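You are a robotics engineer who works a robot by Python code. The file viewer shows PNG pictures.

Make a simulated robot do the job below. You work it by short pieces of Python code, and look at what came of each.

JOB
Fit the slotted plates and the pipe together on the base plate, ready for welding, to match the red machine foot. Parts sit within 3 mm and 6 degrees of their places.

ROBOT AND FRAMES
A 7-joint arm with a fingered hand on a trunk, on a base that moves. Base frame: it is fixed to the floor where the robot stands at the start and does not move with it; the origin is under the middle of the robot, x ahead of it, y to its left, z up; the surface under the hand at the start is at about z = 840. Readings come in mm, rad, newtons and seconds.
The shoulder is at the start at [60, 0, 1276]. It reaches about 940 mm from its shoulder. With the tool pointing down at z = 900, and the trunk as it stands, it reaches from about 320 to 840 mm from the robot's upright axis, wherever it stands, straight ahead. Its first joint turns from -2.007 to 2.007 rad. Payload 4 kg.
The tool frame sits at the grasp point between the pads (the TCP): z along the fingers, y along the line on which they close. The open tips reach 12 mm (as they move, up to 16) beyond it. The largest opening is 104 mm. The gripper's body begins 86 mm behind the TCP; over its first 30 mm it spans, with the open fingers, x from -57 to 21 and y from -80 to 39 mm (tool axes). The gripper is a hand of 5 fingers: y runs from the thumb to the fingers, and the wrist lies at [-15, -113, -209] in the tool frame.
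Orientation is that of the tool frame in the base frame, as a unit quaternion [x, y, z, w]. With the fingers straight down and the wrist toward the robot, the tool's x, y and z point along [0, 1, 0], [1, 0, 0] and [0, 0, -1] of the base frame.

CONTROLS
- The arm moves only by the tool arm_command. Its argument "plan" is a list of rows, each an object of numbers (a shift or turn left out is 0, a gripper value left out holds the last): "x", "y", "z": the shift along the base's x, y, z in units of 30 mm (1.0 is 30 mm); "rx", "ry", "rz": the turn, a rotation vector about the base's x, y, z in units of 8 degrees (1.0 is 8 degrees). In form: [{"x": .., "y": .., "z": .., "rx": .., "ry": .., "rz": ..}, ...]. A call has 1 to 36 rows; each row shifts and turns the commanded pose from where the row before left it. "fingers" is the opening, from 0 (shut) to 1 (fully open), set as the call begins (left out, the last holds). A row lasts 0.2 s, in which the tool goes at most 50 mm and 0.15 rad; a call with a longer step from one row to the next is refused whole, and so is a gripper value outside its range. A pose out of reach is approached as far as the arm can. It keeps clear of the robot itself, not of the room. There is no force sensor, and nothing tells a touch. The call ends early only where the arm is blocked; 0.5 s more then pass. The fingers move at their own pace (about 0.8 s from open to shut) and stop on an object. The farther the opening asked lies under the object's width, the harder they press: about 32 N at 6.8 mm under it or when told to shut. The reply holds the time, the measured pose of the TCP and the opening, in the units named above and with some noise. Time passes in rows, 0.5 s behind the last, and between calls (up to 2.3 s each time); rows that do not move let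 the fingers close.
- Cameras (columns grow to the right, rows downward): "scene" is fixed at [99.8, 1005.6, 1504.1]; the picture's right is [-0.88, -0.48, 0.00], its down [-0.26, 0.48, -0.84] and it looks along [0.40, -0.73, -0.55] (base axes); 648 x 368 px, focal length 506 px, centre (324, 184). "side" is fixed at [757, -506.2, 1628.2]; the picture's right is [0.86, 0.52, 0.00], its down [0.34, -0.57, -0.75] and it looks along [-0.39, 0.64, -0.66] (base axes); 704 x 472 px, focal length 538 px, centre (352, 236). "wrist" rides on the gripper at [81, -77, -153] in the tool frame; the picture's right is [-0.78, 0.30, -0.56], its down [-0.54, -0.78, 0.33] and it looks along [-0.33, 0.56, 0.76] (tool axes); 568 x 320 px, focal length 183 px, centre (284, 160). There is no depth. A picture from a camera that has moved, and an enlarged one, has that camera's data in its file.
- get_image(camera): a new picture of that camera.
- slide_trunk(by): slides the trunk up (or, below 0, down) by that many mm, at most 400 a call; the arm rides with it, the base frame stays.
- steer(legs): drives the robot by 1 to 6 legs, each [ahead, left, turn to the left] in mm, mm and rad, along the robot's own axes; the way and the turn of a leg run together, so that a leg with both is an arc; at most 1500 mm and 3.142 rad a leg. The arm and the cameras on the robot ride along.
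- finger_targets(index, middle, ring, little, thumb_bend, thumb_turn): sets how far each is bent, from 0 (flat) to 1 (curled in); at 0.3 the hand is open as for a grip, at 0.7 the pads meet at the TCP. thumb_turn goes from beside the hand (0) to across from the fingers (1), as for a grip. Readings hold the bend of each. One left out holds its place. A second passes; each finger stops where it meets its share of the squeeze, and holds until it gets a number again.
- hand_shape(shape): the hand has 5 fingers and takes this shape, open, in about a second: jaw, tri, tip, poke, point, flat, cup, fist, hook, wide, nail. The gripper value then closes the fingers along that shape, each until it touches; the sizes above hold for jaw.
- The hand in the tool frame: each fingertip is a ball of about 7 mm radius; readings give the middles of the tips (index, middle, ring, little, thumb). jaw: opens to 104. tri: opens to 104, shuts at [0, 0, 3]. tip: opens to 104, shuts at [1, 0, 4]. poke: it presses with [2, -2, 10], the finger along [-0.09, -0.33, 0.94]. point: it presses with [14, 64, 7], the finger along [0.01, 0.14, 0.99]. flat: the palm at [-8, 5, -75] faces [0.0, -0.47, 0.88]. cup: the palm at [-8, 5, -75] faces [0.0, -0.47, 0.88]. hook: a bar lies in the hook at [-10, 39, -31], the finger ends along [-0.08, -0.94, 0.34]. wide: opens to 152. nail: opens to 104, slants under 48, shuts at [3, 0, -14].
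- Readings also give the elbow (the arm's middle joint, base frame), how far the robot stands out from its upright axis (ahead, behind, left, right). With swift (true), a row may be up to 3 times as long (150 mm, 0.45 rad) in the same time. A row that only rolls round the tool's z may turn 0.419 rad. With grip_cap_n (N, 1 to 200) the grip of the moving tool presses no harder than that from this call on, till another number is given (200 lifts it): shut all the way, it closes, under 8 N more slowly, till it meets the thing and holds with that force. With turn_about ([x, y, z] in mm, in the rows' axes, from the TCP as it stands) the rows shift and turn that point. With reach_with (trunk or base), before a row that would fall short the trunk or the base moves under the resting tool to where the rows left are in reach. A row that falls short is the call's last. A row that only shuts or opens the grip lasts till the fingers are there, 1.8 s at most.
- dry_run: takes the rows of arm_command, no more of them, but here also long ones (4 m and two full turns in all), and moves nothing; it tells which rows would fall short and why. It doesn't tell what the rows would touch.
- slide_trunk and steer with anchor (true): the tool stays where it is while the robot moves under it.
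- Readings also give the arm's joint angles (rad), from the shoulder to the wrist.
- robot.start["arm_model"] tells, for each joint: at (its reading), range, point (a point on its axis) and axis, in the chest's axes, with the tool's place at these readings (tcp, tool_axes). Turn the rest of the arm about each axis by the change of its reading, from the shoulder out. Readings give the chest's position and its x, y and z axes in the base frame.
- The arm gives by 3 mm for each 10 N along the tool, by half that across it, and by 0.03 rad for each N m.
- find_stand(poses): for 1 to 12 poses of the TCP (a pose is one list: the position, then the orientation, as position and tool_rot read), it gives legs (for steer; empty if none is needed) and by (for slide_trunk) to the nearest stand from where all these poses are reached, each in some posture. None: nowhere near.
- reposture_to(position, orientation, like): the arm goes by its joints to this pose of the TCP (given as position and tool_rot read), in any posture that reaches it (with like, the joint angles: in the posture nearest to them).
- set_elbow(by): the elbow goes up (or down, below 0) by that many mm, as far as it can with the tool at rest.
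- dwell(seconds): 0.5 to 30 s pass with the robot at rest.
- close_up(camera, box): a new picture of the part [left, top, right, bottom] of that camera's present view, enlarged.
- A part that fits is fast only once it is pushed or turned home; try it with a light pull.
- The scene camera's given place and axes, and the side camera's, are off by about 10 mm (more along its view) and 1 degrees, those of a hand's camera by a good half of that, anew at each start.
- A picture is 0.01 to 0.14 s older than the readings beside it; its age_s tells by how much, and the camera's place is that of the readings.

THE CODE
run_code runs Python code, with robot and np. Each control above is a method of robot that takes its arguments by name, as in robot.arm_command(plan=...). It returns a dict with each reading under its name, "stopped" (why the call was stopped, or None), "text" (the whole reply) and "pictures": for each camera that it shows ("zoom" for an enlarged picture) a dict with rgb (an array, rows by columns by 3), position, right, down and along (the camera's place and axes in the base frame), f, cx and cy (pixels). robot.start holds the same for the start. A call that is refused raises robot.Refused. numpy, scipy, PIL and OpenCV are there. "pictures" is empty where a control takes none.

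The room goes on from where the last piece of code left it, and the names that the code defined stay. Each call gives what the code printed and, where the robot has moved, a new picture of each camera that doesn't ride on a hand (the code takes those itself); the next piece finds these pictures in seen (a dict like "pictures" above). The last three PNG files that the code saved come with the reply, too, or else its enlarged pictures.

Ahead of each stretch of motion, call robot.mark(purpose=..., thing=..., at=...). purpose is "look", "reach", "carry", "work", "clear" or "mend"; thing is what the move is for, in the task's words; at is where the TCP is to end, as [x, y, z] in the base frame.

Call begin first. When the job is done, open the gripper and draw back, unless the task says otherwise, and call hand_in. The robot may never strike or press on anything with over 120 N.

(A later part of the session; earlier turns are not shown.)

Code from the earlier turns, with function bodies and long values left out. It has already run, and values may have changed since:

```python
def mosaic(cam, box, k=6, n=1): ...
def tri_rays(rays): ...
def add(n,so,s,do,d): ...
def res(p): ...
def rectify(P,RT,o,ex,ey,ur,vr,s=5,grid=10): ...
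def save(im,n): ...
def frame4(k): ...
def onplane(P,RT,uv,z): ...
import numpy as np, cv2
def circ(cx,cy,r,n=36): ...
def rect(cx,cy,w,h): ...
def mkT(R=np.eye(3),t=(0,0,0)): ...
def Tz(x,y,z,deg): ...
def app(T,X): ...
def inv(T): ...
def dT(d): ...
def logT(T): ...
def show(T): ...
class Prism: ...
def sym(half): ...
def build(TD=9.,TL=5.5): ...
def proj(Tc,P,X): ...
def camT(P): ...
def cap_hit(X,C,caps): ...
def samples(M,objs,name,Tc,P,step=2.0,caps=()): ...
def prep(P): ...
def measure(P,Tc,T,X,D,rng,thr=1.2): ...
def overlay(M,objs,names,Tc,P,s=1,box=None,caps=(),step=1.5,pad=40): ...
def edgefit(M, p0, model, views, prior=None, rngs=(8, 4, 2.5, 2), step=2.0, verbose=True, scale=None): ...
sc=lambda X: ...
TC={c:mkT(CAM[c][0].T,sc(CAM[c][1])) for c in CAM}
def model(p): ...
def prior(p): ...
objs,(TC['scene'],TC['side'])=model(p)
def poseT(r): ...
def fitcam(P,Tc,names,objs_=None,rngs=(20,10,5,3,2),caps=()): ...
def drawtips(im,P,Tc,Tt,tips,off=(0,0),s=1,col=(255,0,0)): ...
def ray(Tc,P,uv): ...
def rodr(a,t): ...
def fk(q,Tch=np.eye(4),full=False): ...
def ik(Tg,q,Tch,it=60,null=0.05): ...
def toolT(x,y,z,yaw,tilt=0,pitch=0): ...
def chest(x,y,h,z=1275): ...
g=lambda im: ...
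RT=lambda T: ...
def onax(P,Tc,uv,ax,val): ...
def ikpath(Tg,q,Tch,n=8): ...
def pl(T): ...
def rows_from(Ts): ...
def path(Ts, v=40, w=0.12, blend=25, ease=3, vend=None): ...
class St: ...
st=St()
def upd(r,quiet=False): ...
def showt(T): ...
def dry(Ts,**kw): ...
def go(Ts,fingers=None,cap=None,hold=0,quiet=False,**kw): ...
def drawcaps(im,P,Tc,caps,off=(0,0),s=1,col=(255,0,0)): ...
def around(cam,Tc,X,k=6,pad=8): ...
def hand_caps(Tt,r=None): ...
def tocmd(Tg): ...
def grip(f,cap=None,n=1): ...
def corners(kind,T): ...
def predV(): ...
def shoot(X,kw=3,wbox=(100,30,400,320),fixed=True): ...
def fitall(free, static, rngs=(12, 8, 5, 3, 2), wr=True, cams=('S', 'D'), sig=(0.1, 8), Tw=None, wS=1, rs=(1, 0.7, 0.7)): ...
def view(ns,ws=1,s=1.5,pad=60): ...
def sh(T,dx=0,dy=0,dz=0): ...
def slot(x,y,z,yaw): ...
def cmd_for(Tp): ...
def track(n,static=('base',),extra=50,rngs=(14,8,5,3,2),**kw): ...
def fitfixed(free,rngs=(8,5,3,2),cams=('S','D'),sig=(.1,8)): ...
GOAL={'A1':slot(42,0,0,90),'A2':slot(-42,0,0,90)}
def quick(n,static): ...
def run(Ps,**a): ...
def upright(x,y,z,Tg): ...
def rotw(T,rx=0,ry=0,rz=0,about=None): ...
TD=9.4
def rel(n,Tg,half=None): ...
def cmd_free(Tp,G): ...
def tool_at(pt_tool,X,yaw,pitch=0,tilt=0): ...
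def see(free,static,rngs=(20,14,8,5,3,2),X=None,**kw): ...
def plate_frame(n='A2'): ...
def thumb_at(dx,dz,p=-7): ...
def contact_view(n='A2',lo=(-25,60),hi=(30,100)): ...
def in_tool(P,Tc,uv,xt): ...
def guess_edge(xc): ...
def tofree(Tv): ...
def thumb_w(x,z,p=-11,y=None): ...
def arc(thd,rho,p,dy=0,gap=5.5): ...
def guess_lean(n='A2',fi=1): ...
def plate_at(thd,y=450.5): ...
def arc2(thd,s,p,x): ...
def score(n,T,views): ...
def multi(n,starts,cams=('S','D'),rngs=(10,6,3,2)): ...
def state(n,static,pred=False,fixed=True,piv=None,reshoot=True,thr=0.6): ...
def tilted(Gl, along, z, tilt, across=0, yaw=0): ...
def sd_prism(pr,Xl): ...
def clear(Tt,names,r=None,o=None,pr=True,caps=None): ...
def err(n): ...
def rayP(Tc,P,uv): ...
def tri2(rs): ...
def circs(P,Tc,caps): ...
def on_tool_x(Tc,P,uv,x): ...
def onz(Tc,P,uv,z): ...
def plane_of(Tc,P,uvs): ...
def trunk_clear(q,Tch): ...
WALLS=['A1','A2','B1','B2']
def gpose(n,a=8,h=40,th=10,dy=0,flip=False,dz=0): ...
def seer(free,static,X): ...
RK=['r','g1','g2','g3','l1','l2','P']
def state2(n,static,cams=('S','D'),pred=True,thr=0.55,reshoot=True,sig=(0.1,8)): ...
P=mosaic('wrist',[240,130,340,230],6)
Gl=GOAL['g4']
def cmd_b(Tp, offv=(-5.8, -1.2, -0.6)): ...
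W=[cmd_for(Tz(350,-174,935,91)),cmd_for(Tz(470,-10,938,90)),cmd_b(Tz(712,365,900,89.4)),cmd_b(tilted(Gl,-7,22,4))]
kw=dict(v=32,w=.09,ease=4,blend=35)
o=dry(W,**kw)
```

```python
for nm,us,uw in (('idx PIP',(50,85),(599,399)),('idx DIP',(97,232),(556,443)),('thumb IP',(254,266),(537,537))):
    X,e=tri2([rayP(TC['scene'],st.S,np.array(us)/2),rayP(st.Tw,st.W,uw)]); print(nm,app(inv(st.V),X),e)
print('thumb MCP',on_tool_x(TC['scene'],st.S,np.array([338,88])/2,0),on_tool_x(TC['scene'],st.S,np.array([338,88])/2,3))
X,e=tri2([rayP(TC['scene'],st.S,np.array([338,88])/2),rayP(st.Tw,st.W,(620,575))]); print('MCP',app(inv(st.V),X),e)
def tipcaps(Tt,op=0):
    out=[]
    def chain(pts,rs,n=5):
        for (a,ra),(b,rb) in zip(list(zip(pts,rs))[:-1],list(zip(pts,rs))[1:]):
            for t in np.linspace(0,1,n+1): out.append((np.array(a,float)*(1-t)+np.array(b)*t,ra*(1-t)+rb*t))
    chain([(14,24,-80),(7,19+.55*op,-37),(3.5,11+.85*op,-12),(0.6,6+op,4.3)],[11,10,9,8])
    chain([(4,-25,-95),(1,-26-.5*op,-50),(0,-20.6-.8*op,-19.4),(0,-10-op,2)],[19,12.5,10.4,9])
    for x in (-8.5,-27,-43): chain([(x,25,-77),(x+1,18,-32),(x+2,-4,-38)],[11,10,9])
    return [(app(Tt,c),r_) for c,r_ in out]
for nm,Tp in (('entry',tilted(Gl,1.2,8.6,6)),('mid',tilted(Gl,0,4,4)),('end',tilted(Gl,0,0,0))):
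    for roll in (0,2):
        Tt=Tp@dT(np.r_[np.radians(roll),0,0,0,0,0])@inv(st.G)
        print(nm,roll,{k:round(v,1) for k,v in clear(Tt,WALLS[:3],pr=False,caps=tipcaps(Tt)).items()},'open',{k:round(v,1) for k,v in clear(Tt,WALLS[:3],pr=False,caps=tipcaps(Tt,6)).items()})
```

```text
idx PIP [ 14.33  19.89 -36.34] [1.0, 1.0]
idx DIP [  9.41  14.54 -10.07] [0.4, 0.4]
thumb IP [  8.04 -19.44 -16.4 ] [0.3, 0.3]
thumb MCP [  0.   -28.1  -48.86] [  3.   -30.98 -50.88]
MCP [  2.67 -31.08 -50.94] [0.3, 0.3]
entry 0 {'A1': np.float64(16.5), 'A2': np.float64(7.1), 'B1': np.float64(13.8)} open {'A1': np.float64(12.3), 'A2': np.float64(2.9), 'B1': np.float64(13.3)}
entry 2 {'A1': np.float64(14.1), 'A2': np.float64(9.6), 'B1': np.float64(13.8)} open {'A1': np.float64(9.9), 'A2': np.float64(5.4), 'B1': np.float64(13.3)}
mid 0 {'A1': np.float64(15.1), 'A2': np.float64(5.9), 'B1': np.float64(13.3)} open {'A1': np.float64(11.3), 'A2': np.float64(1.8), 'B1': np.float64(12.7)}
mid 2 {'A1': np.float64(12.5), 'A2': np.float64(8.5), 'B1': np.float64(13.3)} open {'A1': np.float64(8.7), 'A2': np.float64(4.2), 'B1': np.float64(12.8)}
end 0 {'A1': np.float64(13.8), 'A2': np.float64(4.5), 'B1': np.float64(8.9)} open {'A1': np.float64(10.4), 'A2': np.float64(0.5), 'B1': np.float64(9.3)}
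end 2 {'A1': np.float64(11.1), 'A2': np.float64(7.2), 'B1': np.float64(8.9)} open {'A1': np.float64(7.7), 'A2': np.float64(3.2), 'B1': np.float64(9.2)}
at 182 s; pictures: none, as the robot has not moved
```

```python
def tl(Gl,along,z,tilt,roll=0,across=0): return tilted(Gl,along,z,tilt,across)@Tz(0,0,-TD,0)@dT(np.r_[np.radians(roll),0,0,0,0,0])@Tz(0,0,TD,0)
go([cmd_for(tl(Gl,0.5,12.6,5.5,1.5))],v=5,w=.03,ease=1)
state2('g4',['base']+WALLS); view(['g4','base']+WALLS,s=2)
```

```text
t=183.6 stopped: None | TCP p=[731.00 441.50 906.60] rx=12.07 ry=-0.91 rz=-5.23 | grip 1.7 bend [0.69, 1.0, 1.0, 1.0, 0.68, 1.0]
   tips [[0.6, 6.0, 4.3], [-8.0, -3.1, -57.3], [-25.2, -5.7, -63.8], [-37.2, -6.7, -69.4], [-0.1, -10.0, 1.9]] 
   q [-0.333, 1.086, 0.044, 1.749, 0.374, -0.405, 0.106] trunk [-856.0, 134.0] base [162.8, 241.3, -0.003]
   4 rows; measured-commanded [-4.49 -1.81 -0.15] [-0.16  0.29  0.11]
scores [0.84 0.77 0.77 0.77 0.77 0.77 0.76]
0:base n621 0.22 | 0:A1 n264 0.36 | 0:A2 n279 0.41 | 0:B1 n336 0.37 | 0:B2 n328 0.55 | 0:g4 n94 0.13 | 1:g4 n28 0.39 | 2:g4 n85 0.29
tool V p=[728.74 440.35 906.26] rx=12.13 ry=-0.98 rz=-5.48  reading-V [2.26 1.15 0.34] [-0.06  0.07  0.25] sd [0.07 0.07 0.05]
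g4 p=[726.51 437.42 862.38] rx=1.57 ry=-5.58 rz=88.76 sd [0.09 0.19 0.12] [0.15 0.04 0.12]
in hand p=[-12.27 -2.69 42.21] rx=-176.57 ry=-6.45 rz=-4.15  change [-0.51  0.06 -0.67] [-0.2  -0.35 -0.08]  pinch at [ 8.26  0.77 39.91]
g4 vs place: dpos [-0.84 -1.45 12.48] drot [ 5.59  1.54 -0.54] | tab corners (along, across, height) [-0.48  1.22  1.96] [-0.59  0.96  4.3 ]
at 184 s; pictures: scene, side, a.png, b.png, c.png
```

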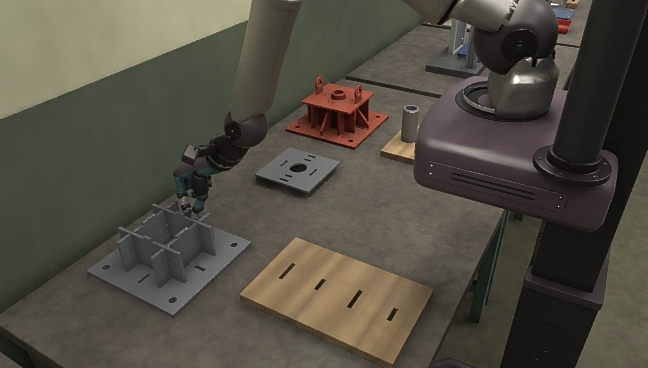

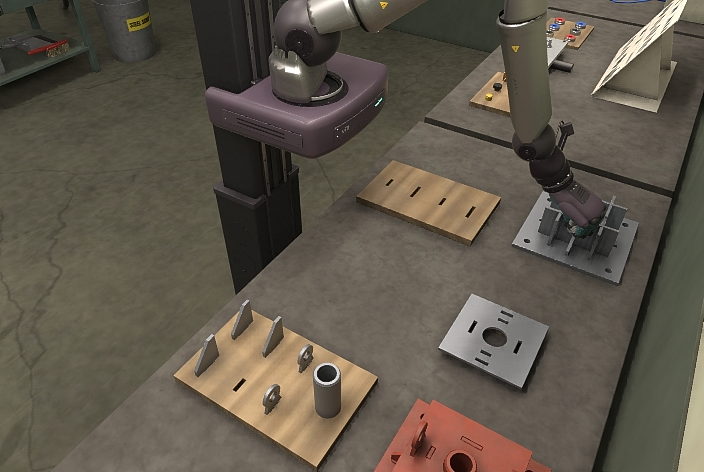

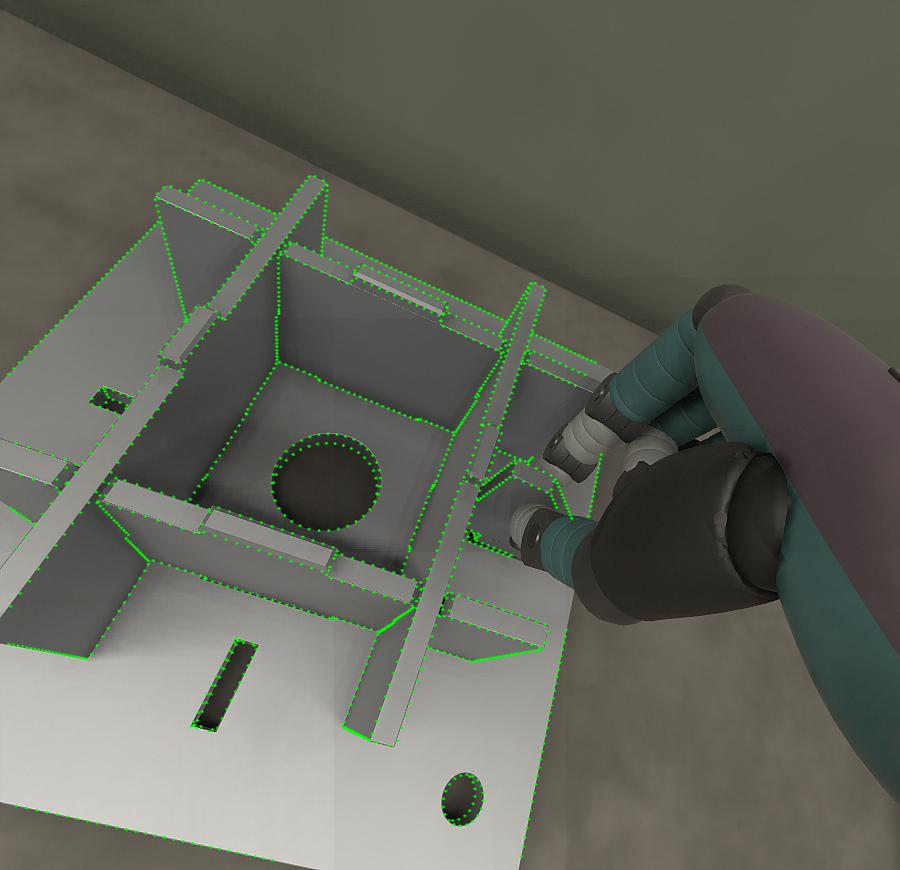

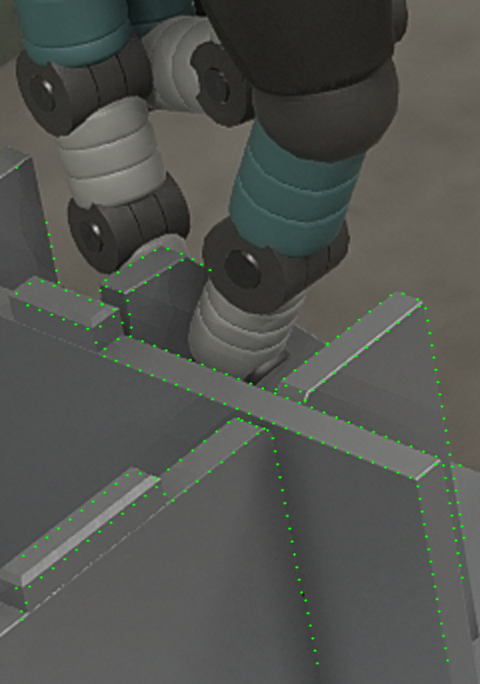

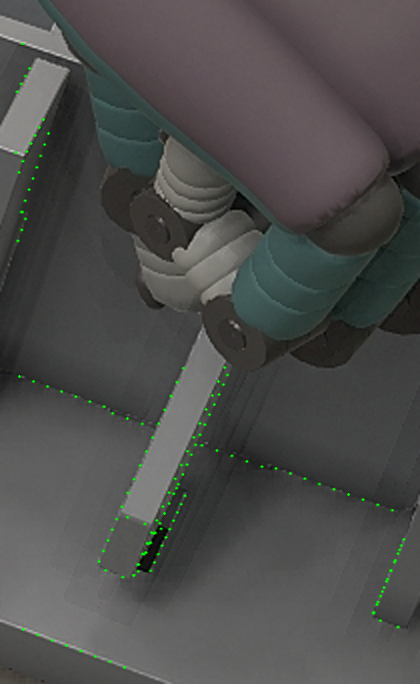

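```python
go([cmd_for(tl(Gl,0.8,12,5.5,1.5,-0.2)),cmd_for(tl(Gl,0.8,8.9,5.5,1.5,-0.2))],v=2,w=.03,ease=1,blend=.5)
state2('g4',['base']+WALLS); view(['g4','base']+WALLS,s=2)
```

```text
t=184.5 stopped: None | TCP p=[732.80 442.50 904.10] rx=12.33 ry=-1.34 rz=-4.95 | grip 1.7 bend [0.69, 1.0, 1.0, 1.0, 0.68, 1.0]
   tips [[0.6, 6.0, 4.3], [-8.0, -3.1, -57.3], [-25.2, -5.7, -63.8], [-37.2, -6.7, -69.4], [-0.1, -10.0, 1.9]] 
   q [-0.325, 1.098, 0.054, 1.742, 0.354, -0.417, 0.108] trunk [-856.0, 134.0] base [162.8, 241.3, -0.003]
   4 rows; measured-commanded [-3.91 -2.24  0.94] [ 0.14 -0.1  -0.23]
scores [0.83 0.82 0.82 0.82 0.82 0.81 0.8 ]
0:base n600 0.21 | 0:A1 n254 0.40 | 0:A2 n276 0.37 | 0:B1 n333 0.40 | 0:B2 n325 0.57 | 0:g4 n79 0.27 | 1:g4 n17 0.44 | 2:g4 n93 0.38
tool V p=[730.18 441.68 902.83] rx=12.34 ry=-1.33 rz=-4.98  reading-V [2.62 0.82 1.27] [-0.01 -0.01  0.03] sd [0.07 0.07 0.05]
g4 p=[727.56 439.06 859.27] rx=1.90 ry=-5.85 rz=89.86 sd [0.1  0.22 0.12] [0.18 0.04 0.12]
in hand p=[-12.06 -3.40 41.88] rx=-175.76 ry=-6.34 rz=-4.71  change [ 0.75 -0.07  0.56] [0.22 0.71 0.31]  pinch at [ 8.09  0.51 39.58]
g4 vs place: dpos [0.19 0.19 9.37] drot [5.84 1.92 0.57] | tab corners (along, across, height) [ 1.21  0.03 -1.19] [1.08 0.23 1.25]
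at 185 s; pictures: scene, side, a.png, b.png, c.png
```

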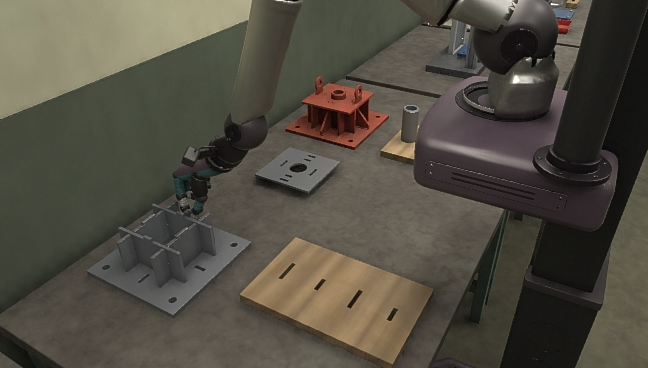

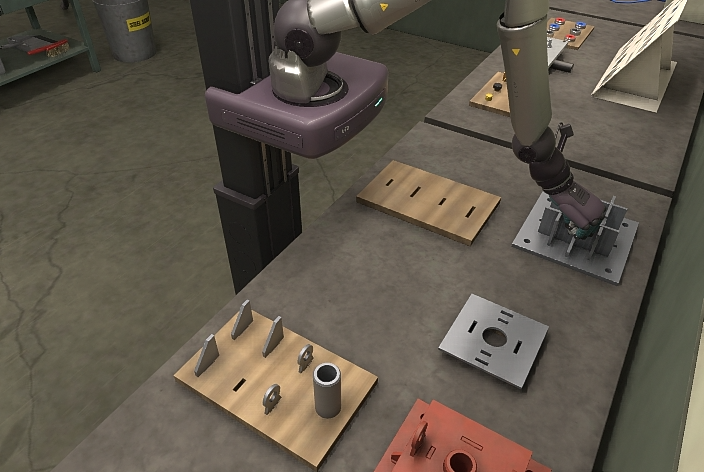

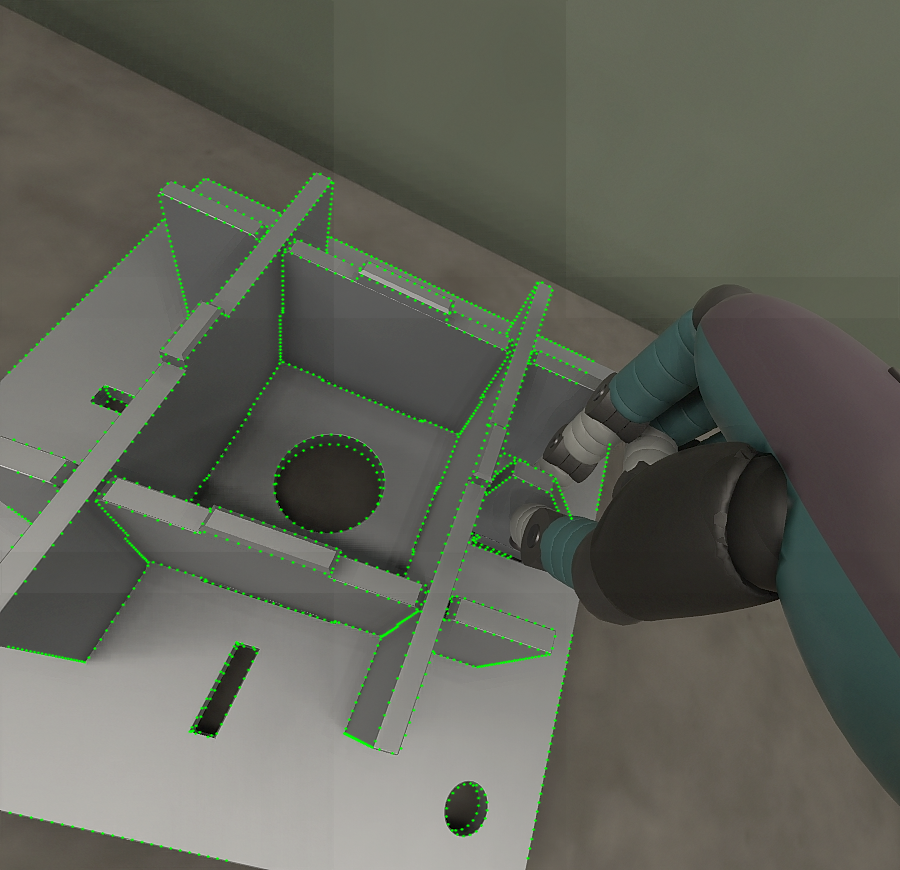

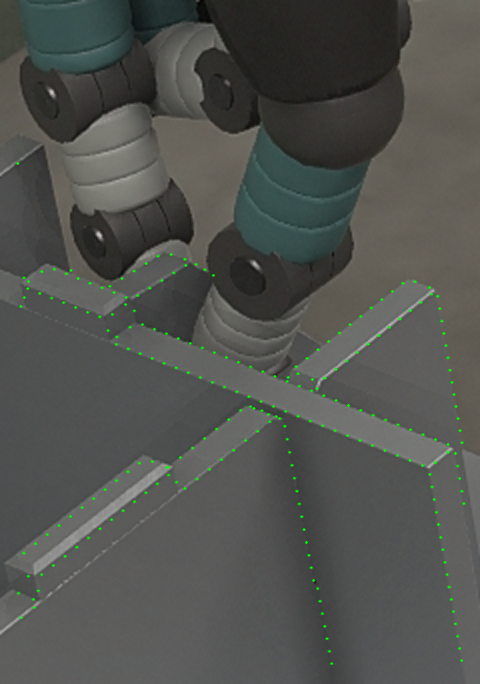

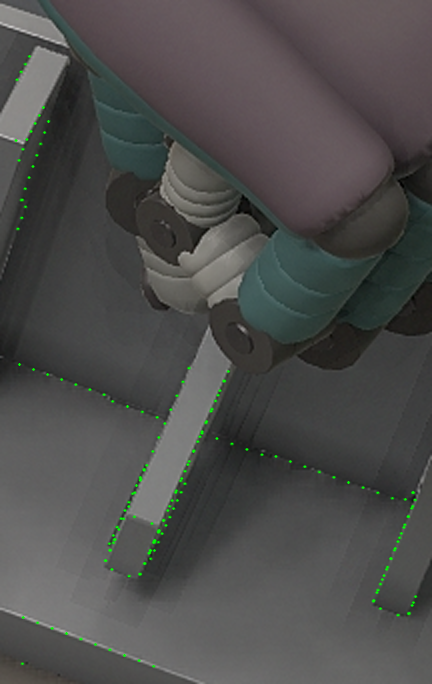

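```python
go([cmd_for(tl(Gl,-0.7,8.9,5.5,1.7)),cmd_for(tl(Gl,-0.5,5,4,1.7))],v=2,w=.03,ease=1,blend=.5)
state2('g4',['base']+WALLS); p_,r_=err('g4')
if p_[2]<6.2 and st.score>.6:
    go([cmd_for(tl(Gl,0,2.2,1.5,1.2)),cmd_for(tl(Gl,0,-0.4,0,0.8))],v=2.5,w=.03,ease=1,blend=.5)
    state2('g4',['base']+WALLS)
view(['g4','base']+WALLS,s=2)
```

```text
t=185.5 stopped: None | TCP p=[732.50 442.00 900.30] rx=10.55 ry=-1.53 rz=-5.43 | grip 2.2 bend [0.68, 1.0, 1.0, 1.0, 0.68, 1.0]
   tips [[0.6, 6.0, 4.3], [-8.0, -3.1, -57.3], [-25.2, -5.7, -63.8], [-37.2, -6.7, -69.4], [0.1, -9.1, 2.1]] 
   q [-0.377, 1.107, 0.009, 1.731, 0.415, -0.41, 0.089] trunk [-856.0, 134.0] base [162.8, 241.3, -0.003]
   4 rows; measured-commanded [-4.18 -2.77  1.62] [ 0.21  0.05 -0.26]
scores [0.84 0.84 0.84 0.79 0.79 0.79 0.79]
0:base n584 0.23 | 0:A1 n241 0.37 | 0:A2 n263 0.45 | 0:B1 n335 0.39 | 0:B2 n310 0.56 | 0:g4 n70 0.19 | 1:g4 n18 0.33 | 2:g4 n88 0.33
tool V p=[730.31 441.03 899.22] rx=10.82 ry=-1.61 rz=-5.55  reading-V [2.19 0.97 1.08] [-0.26  0.1   0.11] sd [0.07 0.06 0.04]
g4 p=[727.77 438.07 855.46] rx=2.75 ry=-6.26 rz=90.76 sd [0.11 0.3  0.12] [0.25 0.05 0.14]
in hand p=[-11.33 -3.47 42.31] rx=-174.49 ry=-4.32 rz=-6.12  change [ 1.13 -1.89  1.57] [ 0.78 -0.02 -0.35]  pinch at [ 8.65  1.09 39.65]
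g4 vs place: dpos [ 0.41 -0.8   5.56] drot [6.22 2.82 1.53] | tab corners (along, across, height) [ 0.29 -0.23 -5.08] [ 0.14  0.35 -2.46]
t=187.2 stopped: None | TCP p=[732.50 447.80 892.30] rx=4.39 ry=-4.38 rz=-6.42 | grip 1.7 bend [0.68, 1.0, 1.0, 1.0, 0.68, 1.0]
   tips [[1.4, 7.0, 4.4], [-8.0, -3.1, -57.3], [-25.2, -5.7, -63.8], [-37.2, -6.7, -69.4], [0.1, -9.1, 2.1]] 
   q [-0.585, 1.14, -0.152, 1.702, 0.654, -0.4, 0.009] trunk [-856.0, 134.0] base [162.8, 241.3, -0.003]
   6 rows; measured-commanded [-2.56 -2.48  0.1 ] [ 0.05 -0.21 -0.06]
scores [0.87 0.87 0.84 0.83 0.83 0.71 0.71]
0:base n422 0.27 | 0:A1 n264 0.45 | 0:A2 n258 0.53 | 0:B1 n383 0.34 | 0:B2 n326 0.47 | 0:g4 n38 0.18 | 1:g4 n5 0.69 | 2:g4 n106 0.21
tool V p=[729.95 446.78 892.51] rx=4.43 ry=-4.51 rz=-6.53  reading-V [ 2.55  1.02 -0.21] [-0.03  0.14  0.11] sd [0.06 0.06 0.04]
g4 p=[727.90 438.92 850.32] rx=2.45 ry=0.19 rz=89.61 sd [0.12 0.47 0.11] [0.38 0.04 0.14]
in hand p=[-11.25 -4.45 41.22] rx=-172.59 ry=-4.12 rz=-6.16  change [ 1.9  -0.2   0.06] [0.1  1.07 1.01]  pinch at [ 8.69  1.29 38.59]
g4 vs place: dpos [0.54 0.06 0.43] drot [-0.2   2.44  0.23] | tab corners (along, across, height) [ 0.03 -0.19 -8.92] [ 0.03 -0.09 -9.  ]
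at 187 s; pictures: scene, side, a.png, b.png, c.png
```

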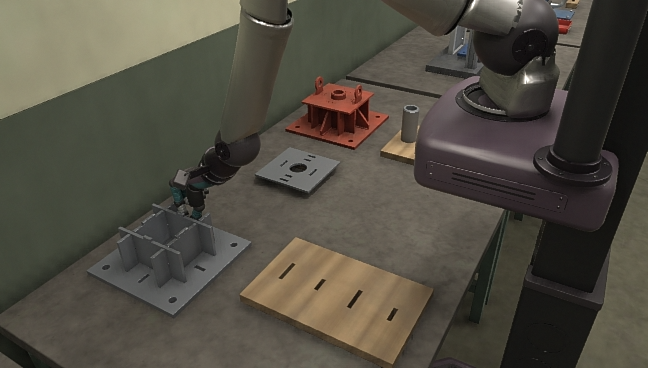

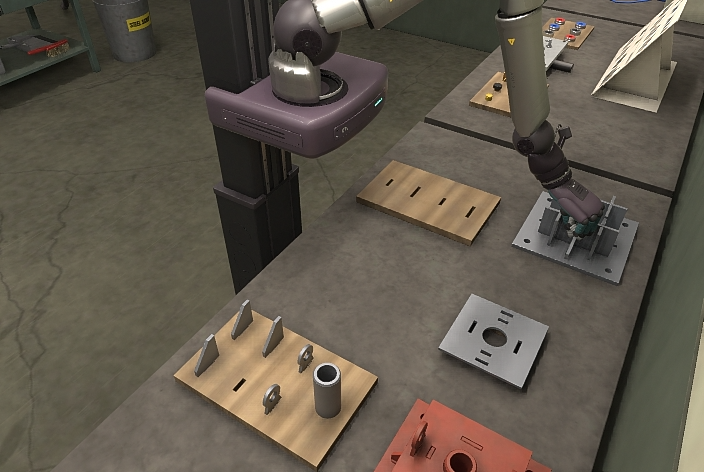

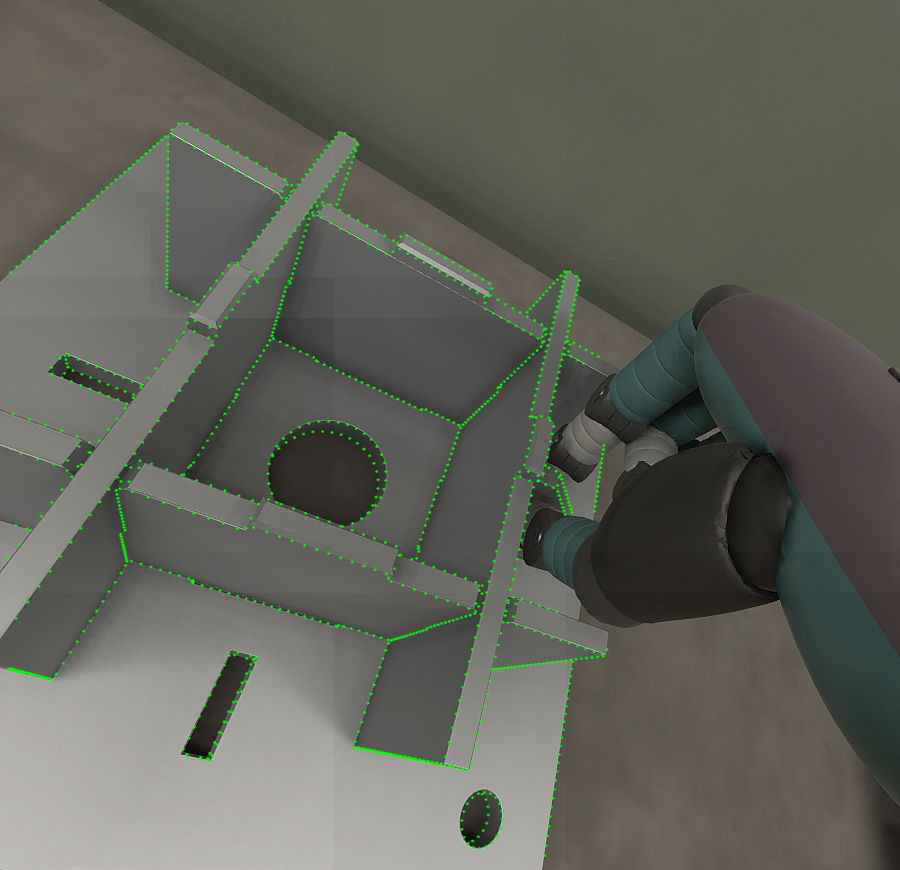

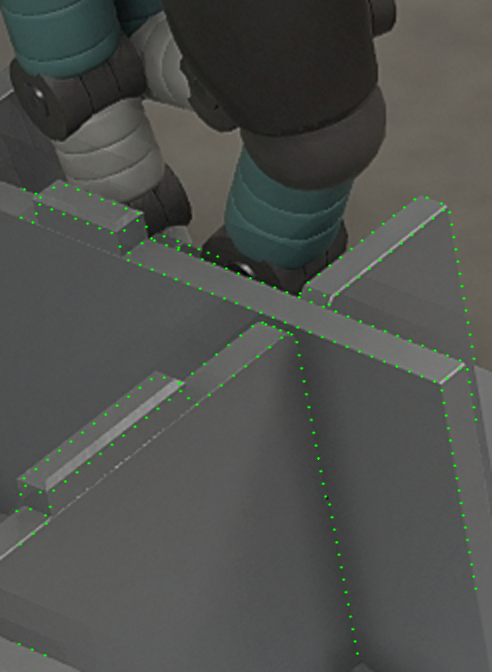

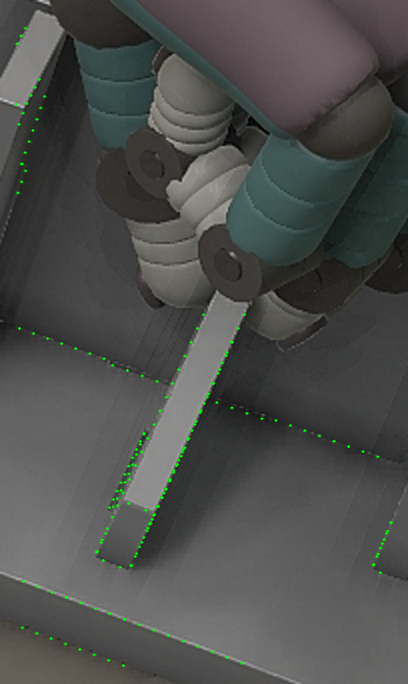

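```python
print(clear(st.V,WALLS[:3],pr=False,caps=tipcaps(st.V,5)))
RACK_OFF=np.array([-5.0,-4.7,-1.4])
def cmd_r(Tv,offv=None):
    T=tocmd(Tv); T[:3,3]+=(st.V[:3,3]-st.cmdV[:3,3])-(RACK_OFF if offv is None else np.array(offv)); return T
out1=sh(st.cmd,dy=-22,dz=40)
hv=cmd_r(gpose('g2',dz=20,dy=1.8))
W=[out1,sh(out1,dx=-40,dy=-70,dz=45),sh(hv,dx=95,dy=40,dz=55),sh(hv,dz=35),hv]; kw=dict(v=48,w=.14,blend=25)
o=dry(W,**kw)
if 'every row is in reach' in o['text']:
    robot.mark(purpose='clear',thing='gusset plate',at=out1[:3,3].round().tolist())
    grip(0.13)
    Ps=path([st.cmd]+W,**kw); 
    run(Ps[:3])
    robot.mark(purpose='reach',thing='second gusset plate',at=[353,-77,902])
    run([st.cmd]+Ps[3:] if False else Ps[2:],fingers=0.3) if False else None
    print(len(Ps),[np.round(p[:3,3]) for p in Ps[:4]])
```

```text
{'A1': np.float64(9.854448437194122), 'A2': np.float64(1.9835861074750945), 'B1': np.float64(6.840927376361451)}
18 rows: every row is in reach
fingertips at the last pose, as now bent (base frame): [[359.0, -77.0, 917.0], [349.0, -96.0, 977.0], [345.0, -114.0, 981.0], [345.0, -127.0, 984.0], [343.0, -78.0, 920.0]]
t=188.7 stopped: None | TCP p=[731.30 447.70 891.80] rx=4.21 ry=-4.24 rz=-6.33 | grip 15.5 bend [0.63, 0.95, 0.97, 0.98, 0.64, 1.0]
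   tips [[1.2, 15.0, 4.6], [-8.0, -3.8, -50.2], [-25.2, -7.2, -57.7], [-37.8, -8.4, -64.6], [0.6, -13.6, 1.9]] 
   q [-0.586, 1.143, -0.15, 1.702, 0.654, -0.401, 0.009] trunk [-856.0, 134.0] base [162.8, 241.3, -0.003]
t=189.7 stopped: None | TCP p=[730.70 426.60 926.60] rx=4.21 ry=-4.24 rz=-6.33 | grip 14.6 bend [0.64, 0.93, 0.95, 0.97, 0.64, 1.0]
   tips [[0.7, 14.1, 4.3], [-8.6, -4.1, -47.8], [-24.7, -6.2, -54.8], [-36.1, -8.4, -62.2], [0.6, -13.6, 1.9]] 
   q [-0.543, 1.038, -0.15, 1.784, 0.6, -0.384, 0.007] trunk [-856.0, 134.0] base [162.8, 241.3, -0.003]
   2 rows; measured-commanded [-3.53 -3.3  -0.95]
19 [array([735., 450., 892.]), array([735., 444., 903.]), array([734., 430., 928.]), array([718., 398., 952.])]
at 190 s; pictures: scene, side
```

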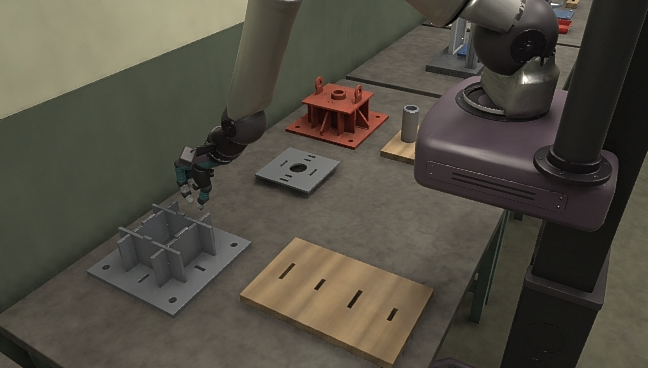

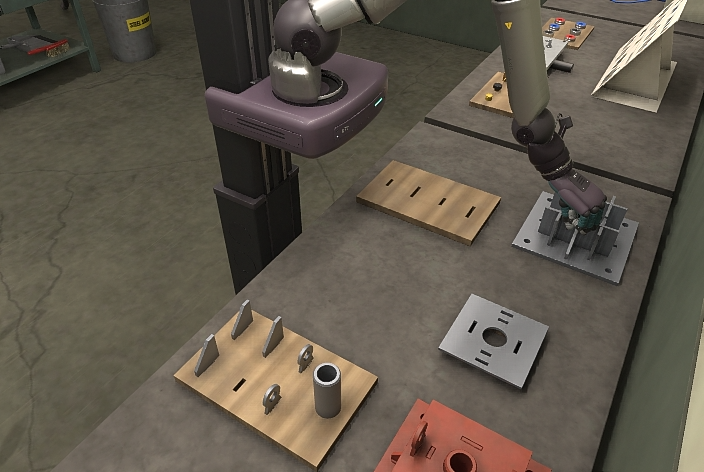

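```python
see(['g4'],['base']+WALLS,rngs=(8,5,3,2)); rel('g4',GOAL['g4'])
hv=cmd_r(gpose('g2',a=8.5,h=41,th=5,dz=20,dy=1.8))
W=[sh(st.cmd,dx=-40,dy=-70,dz=45),sh(hv,dx=95,dy=30,dz=55),sh(hv,dz=35),hv]
o=dry(W,**kw)
if 'every row is in reach' in o['text']:
    go(W,fingers=0.26,**kw)
    RK=['r','g1','g3','l1','l2','P']
    seer([],RK+['g2'],corners(*objs['g2'])); print('V-cmd',st.V[:3,3]-st.cmd[:3,3])
    view(RK+['g2'],s=2)
```

```text
0:base n645 0.18 | 0:A1 n322 0.34 | 0:A2 n253 0.44 | 0:B1 n351 0.46 | 0:B2 n252 0.42 | 0:g4 n101 0.40 | 1:g4 n20 0.51 | 2:g4 n134 0.33
tool V p=[727.64 426.59 925.52] rx=4.38 ry=-4.42 rz=-6.46  reading-V [3.06 0.01 1.08] [-0.14  0.2   0.12] sd [0.08 0.08 0.05]
g4 p=[726.90 438.92 850.43] rx=0.76 ry=0.05 rz=91.52 sd [0.1  0.21 0.1 ] [0.16 0.05 0.12]
g4 vs place: dpos [-0.47  0.05  0.54] drot [-0.07  0.76  2.14] | tab corners (along, across, height) [ 0.05  0.15 -8.85] [ 0.03  1.04 -8.87]
18 rows: every row is in reach
fingertips at the last pose, as now bent (base frame): [[366.0, -76.0, 920.0], [348.0, -91.0, 971.0], [345.0, -107.0, 976.0], [344.0, -119.0, 982.0], [338.0, -77.0, 922.0]]
t=194.6 stopped: None | TCP p=[351.70 -79.20 922.70] rx=4.78 ry=-0.05 rz=-0.73 | grip 23.8 bend [0.59, 0.93, 0.95, 0.96, 0.61, 1.0]
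   tips [[0.9, 20.0, 3.7], [-9.2, -4.8, -46.7], [-24.7, -6.2, -54.8], [-36.1, -8.4, -62.2], [-0.4, -20.7, 2.8]] 
   q [1.208, 1.012, -0.347, 1.997, -1.63, -0.942, 0.363] trunk [-856.0, 134.0] base [162.8, 241.3, -0.003]
   18 rows; measured-commanded [-3.9  -4.11 -1.04] [-0.17 -0.29 -0.15]
0:r n543 0.32 | 0:g1 n183 0.28 | 0:g3 n141 0.30 | 0:l1 n69 0.38 | 0:P n212 0.17 | 0:g2 n124 0.31
tool V p=[349.44 -81.01 922.85] rx=4.77 ry=-0.13 rz=-0.95  reading-V [ 2.26  1.81 -0.15] [0.01 0.08 0.22] sd [0.17 0.13 0.05]
V-cmd [-6.17 -5.92 -0.89]
at 195 s; pictures: scene, side, a.png, b.png, c.png
```

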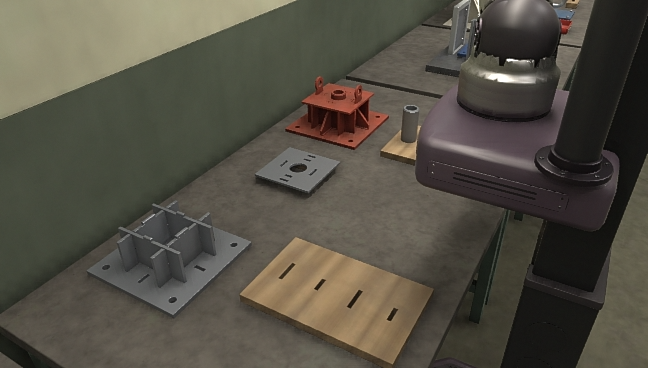

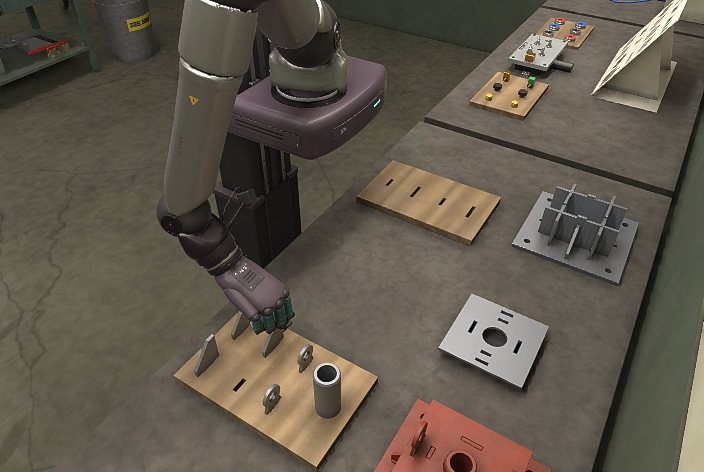

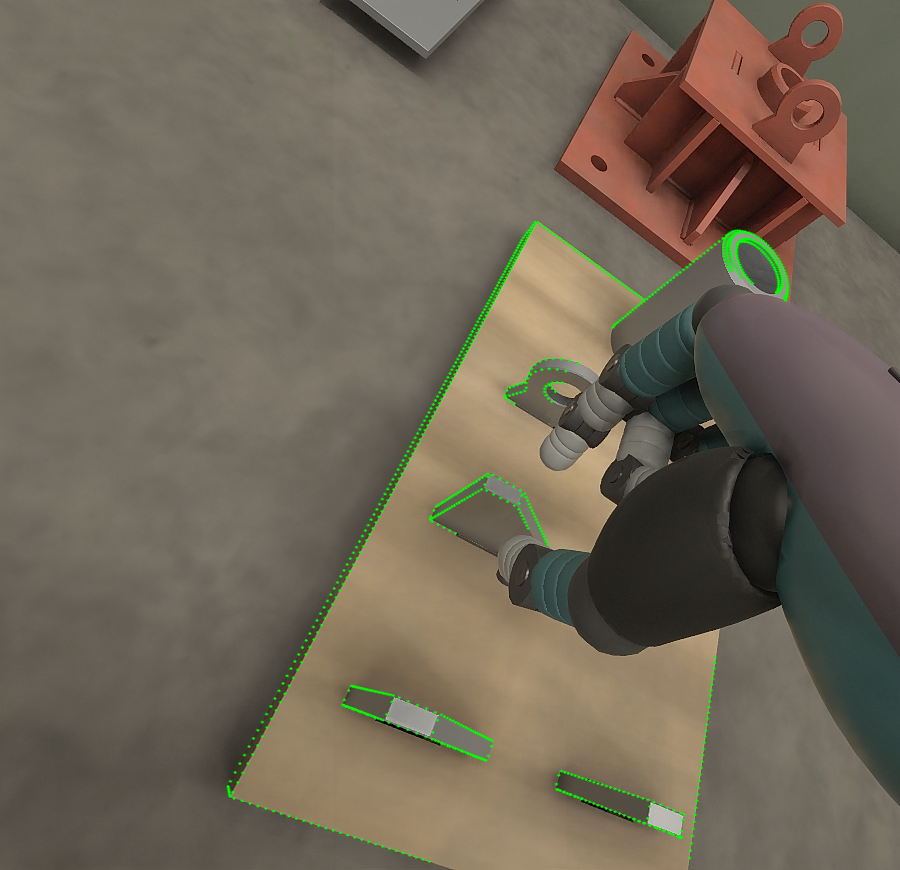

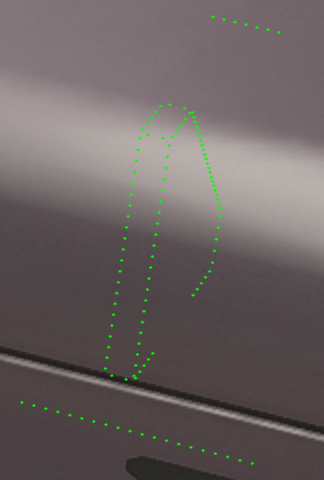

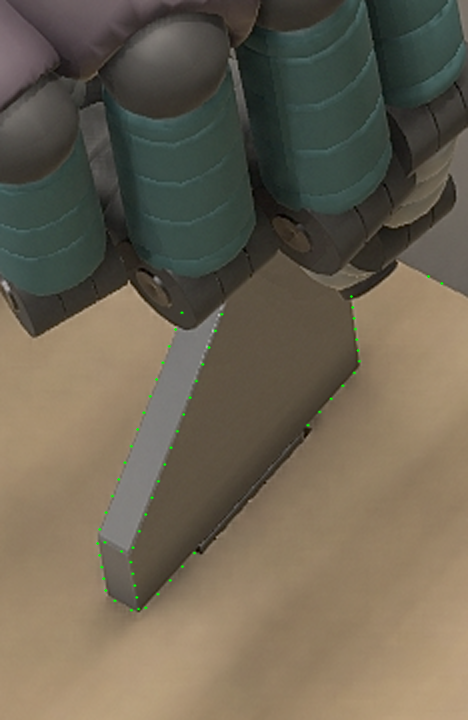

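```python
def pick_g(n,Tv,static,goal_at,thing):
    go([tocmd(Tv)],v=12,ease=2,fingers=0.17)
    grip(0.01,cap=5)
    st.G=inv(predV())@objs[n][1]
    state2(n,static,cams=('D',),pred=False)
    tp=np.array(st.r['fingertips']); 
    if st.score>.6 and abs(tp[0,0]-tp[4,0])<3.2 and st.r['grip_width']<5:
        robot.mark(purpose='carry',thing=thing,at=goal_at)
        go([sh(st.cmd,dz=14)],v=5,ease=2)
        state2(n,static,cams=('D',))
    else: print('NOT LIFTED')
    view(static+[n],s=2)
pick_g('g2',gpose('g2',a=8.5,h=41,th=5,dy=1.8),RK,[797,512,894],'second gusset plate')
```

```text
t=195.7 stopped: None | TCP p=[352.90 -77.70 903.50] rx=5.35 ry=0.35 rz=-0.63 | grip 18.6 bend [0.63, 0.93, 0.95, 0.96, 0.63, 1.0]
   tips [[0.2, 16.7, 3.7], [-9.2, -4.8, -46.7], [-24.7, -6.2, -54.8], [-36.3, -8.2, -61.1], [-0.3, -16.9, 2.6]] 
   q [1.213, 1.072, -0.332, 1.967, -1.6, -0.934, 0.34] trunk [-856.0, 134.0] base [162.8, 241.3, -0.003]
   4 rows; measured-commanded [-3.87 -3.83  0.28] [ 0.17 -0.02 -0.31]
t=197.4 stopped: None | TCP p=[353.00 -77.70 903.20] rx=5.27 ry=0.28 rz=-0.88 | grip 4.6 bend [0.69, 0.97, 0.99, 1.0, 0.69, 1.0]
   tips [[0.7, 8.1, 3.5], [-8.7, -3.7, -53.2], [-24.7, -6.6, -61.1], [-36.0, -7.4, -66.7], [-0.4, -9.2, 2.6]] 
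   q [1.213, 1.072, -0.332, 1.967, -1.599, -0.932, 0.34] trunk [-856.0, 134.0] base [162.8, 241.3, -0.003]
scores [0.72 0.72 0.54 0.53 0.53 0.53 0.45]
0:r n533 0.28 | 0:g1 n163 0.48 | 0:g3 n89 0.30 | 0:l1 n64 0.32 | 0:P n262 0.13 | 0:g2 n104 0.28 | 1:g2 n63 0.40
tool V p=[350.80 -79.30 902.10] rx=5.29 ry=0.10 rz=-0.93  reading-V [2.2 1.6 1.1] [-0.03  0.18  0.05] sd [0.16 0.13 0.05]
g2 p=[348.98 -87.45 858.70] rx=2.68 ry=-0.00 rz=91.28 sd [0.14 0.2  0.14] [0.12 0.08 0.14]
in hand p=[-12.15 -1.61 42.47] rx=-177.22 ry=-5.29 rz=-2.22  change [2.86 0.07 2.02] [1.09 0.27 1.51]  pinch at [ 9.01  1.84 39.93]
t=198.8 stopped: None | TCP p=[353.70 -76.40 916.30] rx=5.27 ry=0.28 rz=-0.88 | grip 4.6 bend [0.69, 0.99, 1.0, 1.0, 0.69, 1.0]
   tips [[0.7, 8.1, 3.5], [-9.7, -3.4, -55.8], [-25.0, -6.4, -63.6], [-36.3, -6.8, -69.0], [-0.4, -9.2, 2.6]] 
   q [1.201, 1.033, -0.344, 1.986, -1.621, -0.939, 0.367] trunk [-856.0, 134.0] base [162.8, 241.3, -0.003]
   5 rows; measured-commanded [-3.07 -2.53 -0.92] [ 0.09 -0.09 -0.56]
scores [0.8  0.8  0.8  0.8  0.8  0.56 0.43]
0:r n542 0.24 | 0:g1 n162 0.55 | 0:g3 n93 0.35 | 0:l1 n71 0.33 | 0:P n251 0.14 | 0:g2 n130 0.21 | 1:g2 n89 0.47
tool V p=[351.48 -79.40 915.48] rx=5.28 ry=0.07 rz=-0.92  reading-V [2.22 3.   0.82] [-0.02  0.22  0.04] sd [0.18 0.15 0.05]
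g2 p=[349.94 -85.58 871.27] rx=2.45 ry=-2.85 rz=92.09 sd [0.11 0.16 0.13] [0.09 0.06 0.12]
in hand p=[-10.25 -1.38 43.45] rx=-177.34 ry=-2.43 rz=-3.02  change [-0.17 -2.82  0.94] [ 1.98 -0.34 -0.79]  pinch at [ 9.07  1.92 40.33]
at 199 s; pictures: scene, side, a.png, b.png, c.png
```

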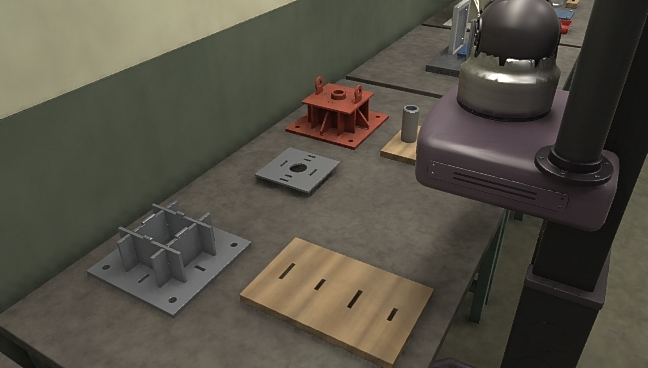

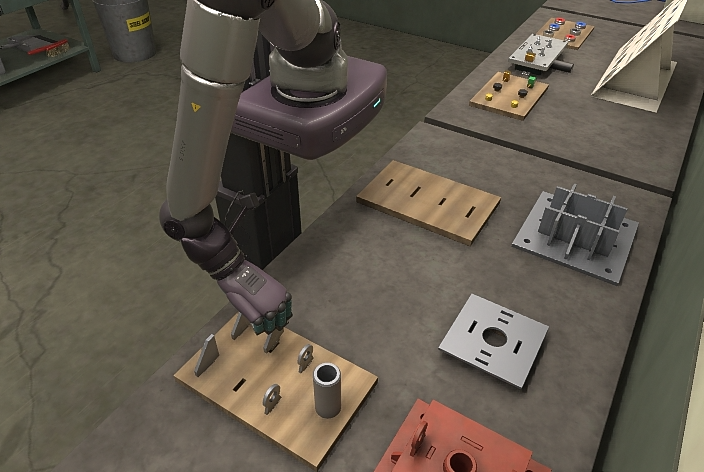

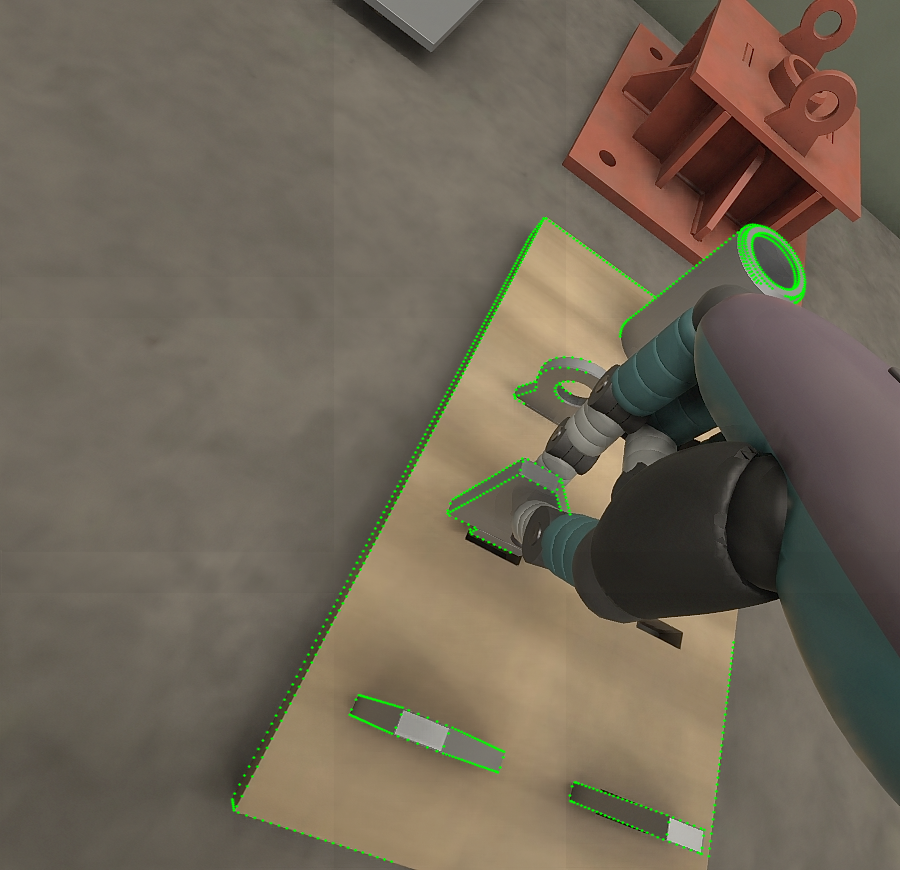

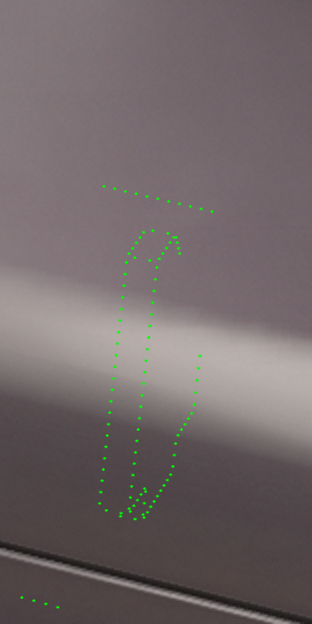

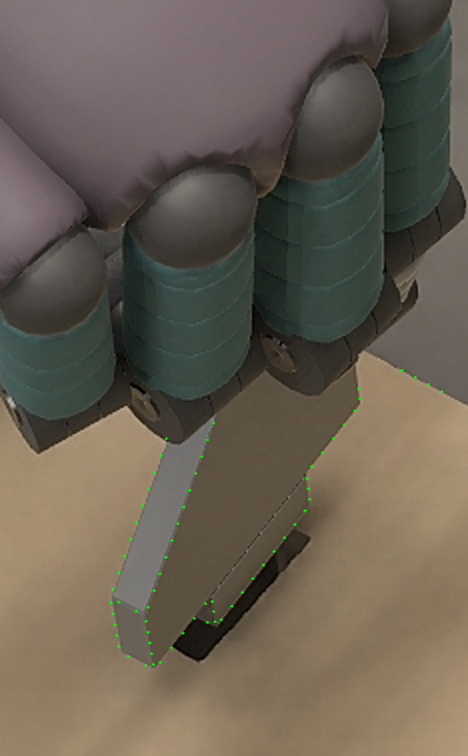

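```python
Gl=GOAL['g2']
tz=lambda x,y,z,yaw,t=3: Tz(x,y,z,yaw)@dT(np.r_[0,np.radians(-t),0,0,0,0])
W=[cmd_for(tz(352,-84,905,92)),cmd_for(tz(470,15,935,105)),cmd_b(tz(770,450,950,170)),cmd_b(tl(Gl,-5,96,3.5)),cmd_b(tl(Gl,-5,22,3.5))]
for T in W: print(np.round(app(T,[-15,-113,-209])+[46-5.8,0,0]), np.round(app(T,[-58,20,-80])))
kw=dict(v=32,w=.1,ease=4,blend=25)
o=dry(W,**kw); o2=robot.dry_run(plan=rows_from([st.cmd]+W)); print(o2['text'])
if 'every row is in reach' in o['text'] and 'every row is in reach' in o2['text'] and max(app(T,[-15,-113,-209])[0] for T in W)+40<893:
    go(W,**kw)
    state2('g2',['base']+WALLS); print('V-cmd',st.V[:3,3]-st.cmd[:3,3]); view(['g2','g4','base']+WALLS,s=2)
```

```text
[ 276. -106. 1153.] [ 374. -138. 1026.]
[ 404.  -34. 1183.] [ 505.  -34. 1056.]
[ 818.  327. 1197.] [ 837.  455. 1070.]
[ 876.  389. 1193.] [ 873.  525. 1065.]
[ 876.  389. 1119.] [873. 525. 991.]
30 rows: every row is in reach
fingertips at the last pose, as now bent (base frame): [[801.0, 517.0, 912.0], [816.0, 503.0, 970.0], [832.0, 499.0, 977.0], [844.0, 497.0, 980.0], [801.0, 500.0, 912.0]]
every row is in reach
fingertips at the last pose, as now bent (base frame): [[801.0, 517.0, 913.0], [817.0, 503.0, 971.0], [833.0, 499.0, 977.0], [844.0, 497.0, 981.0], [801.0, 500.0, 913.0]]
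t=205.3 stopped: None | TCP p=[801.50 511.50 914.70] rx=5.80 ry=-2.00 rz=86.46 | grip 4.6 bend [0.69, 0.99, 1.0, 1.0, 0.69, 1.0]
   tips [[1.9, 8.1, 4.3], [-9.7, -3.4, -55.8], [-25.0, -6.4, -63.6], [-36.3, -6.8, -69.0], [-0.4, -9.2, 2.6]] 
   q [-0.243, 1.415, -0.019, 0.801, -2.274, -0.995, 1.382] trunk [-856.0, 134.0] base [162.8, 241.3, -0.003]
   30 rows; measured-commanded [-4.39  0.33 -2.11] [-0.04 -0.13 -0.37]
scores [0.72 0.72 0.72 0.72 0.72 0.71 0.71]
0:base n611 0.17 | 0:A1 n313 0.39 | 0:A2 n279 0.45 | 0:B1 n276 0.56 | 0:B2 n317 0.21 | 0:g2 n87 0.37 | 1:g2 n42 0.56 | 2:g2 n118 0.25
tool V p=[799.90 511.39 914.42] rx=5.83 ry=-2.02 rz=86.44  reading-V [1.6  0.11 0.28] [-0.03 -0.03  0.01] sd [0.07 0.07 0.05]
g2 p=[804.02 511.05 869.79] rx=0.70 ry=-5.98 rz=-179.75 sd [0.15 0.1  0.31] [0.06 0.1  0.08]
in hand p=[-8.65 -1.66 43.94] rx=-176.90 ry=0.29 rz=-3.57  change [ 0.43 -2.69  0.69] [ 1.63  0.17 -0.43]  pinch at [ 9.36  1.95 40.34]
g2 vs place: dpos [ 3.87  1.   19.9 ] drot [-0.74  5.98  0.9 ] | tab corners (along, across, height) [-2.83 -1.05  9.3 ] [-2.96 -0.69 11.8 ]
V-cmd [-5.99  0.22 -2.39]
at 205 s; pictures: scene, side, a.png, b.png, c.png
```

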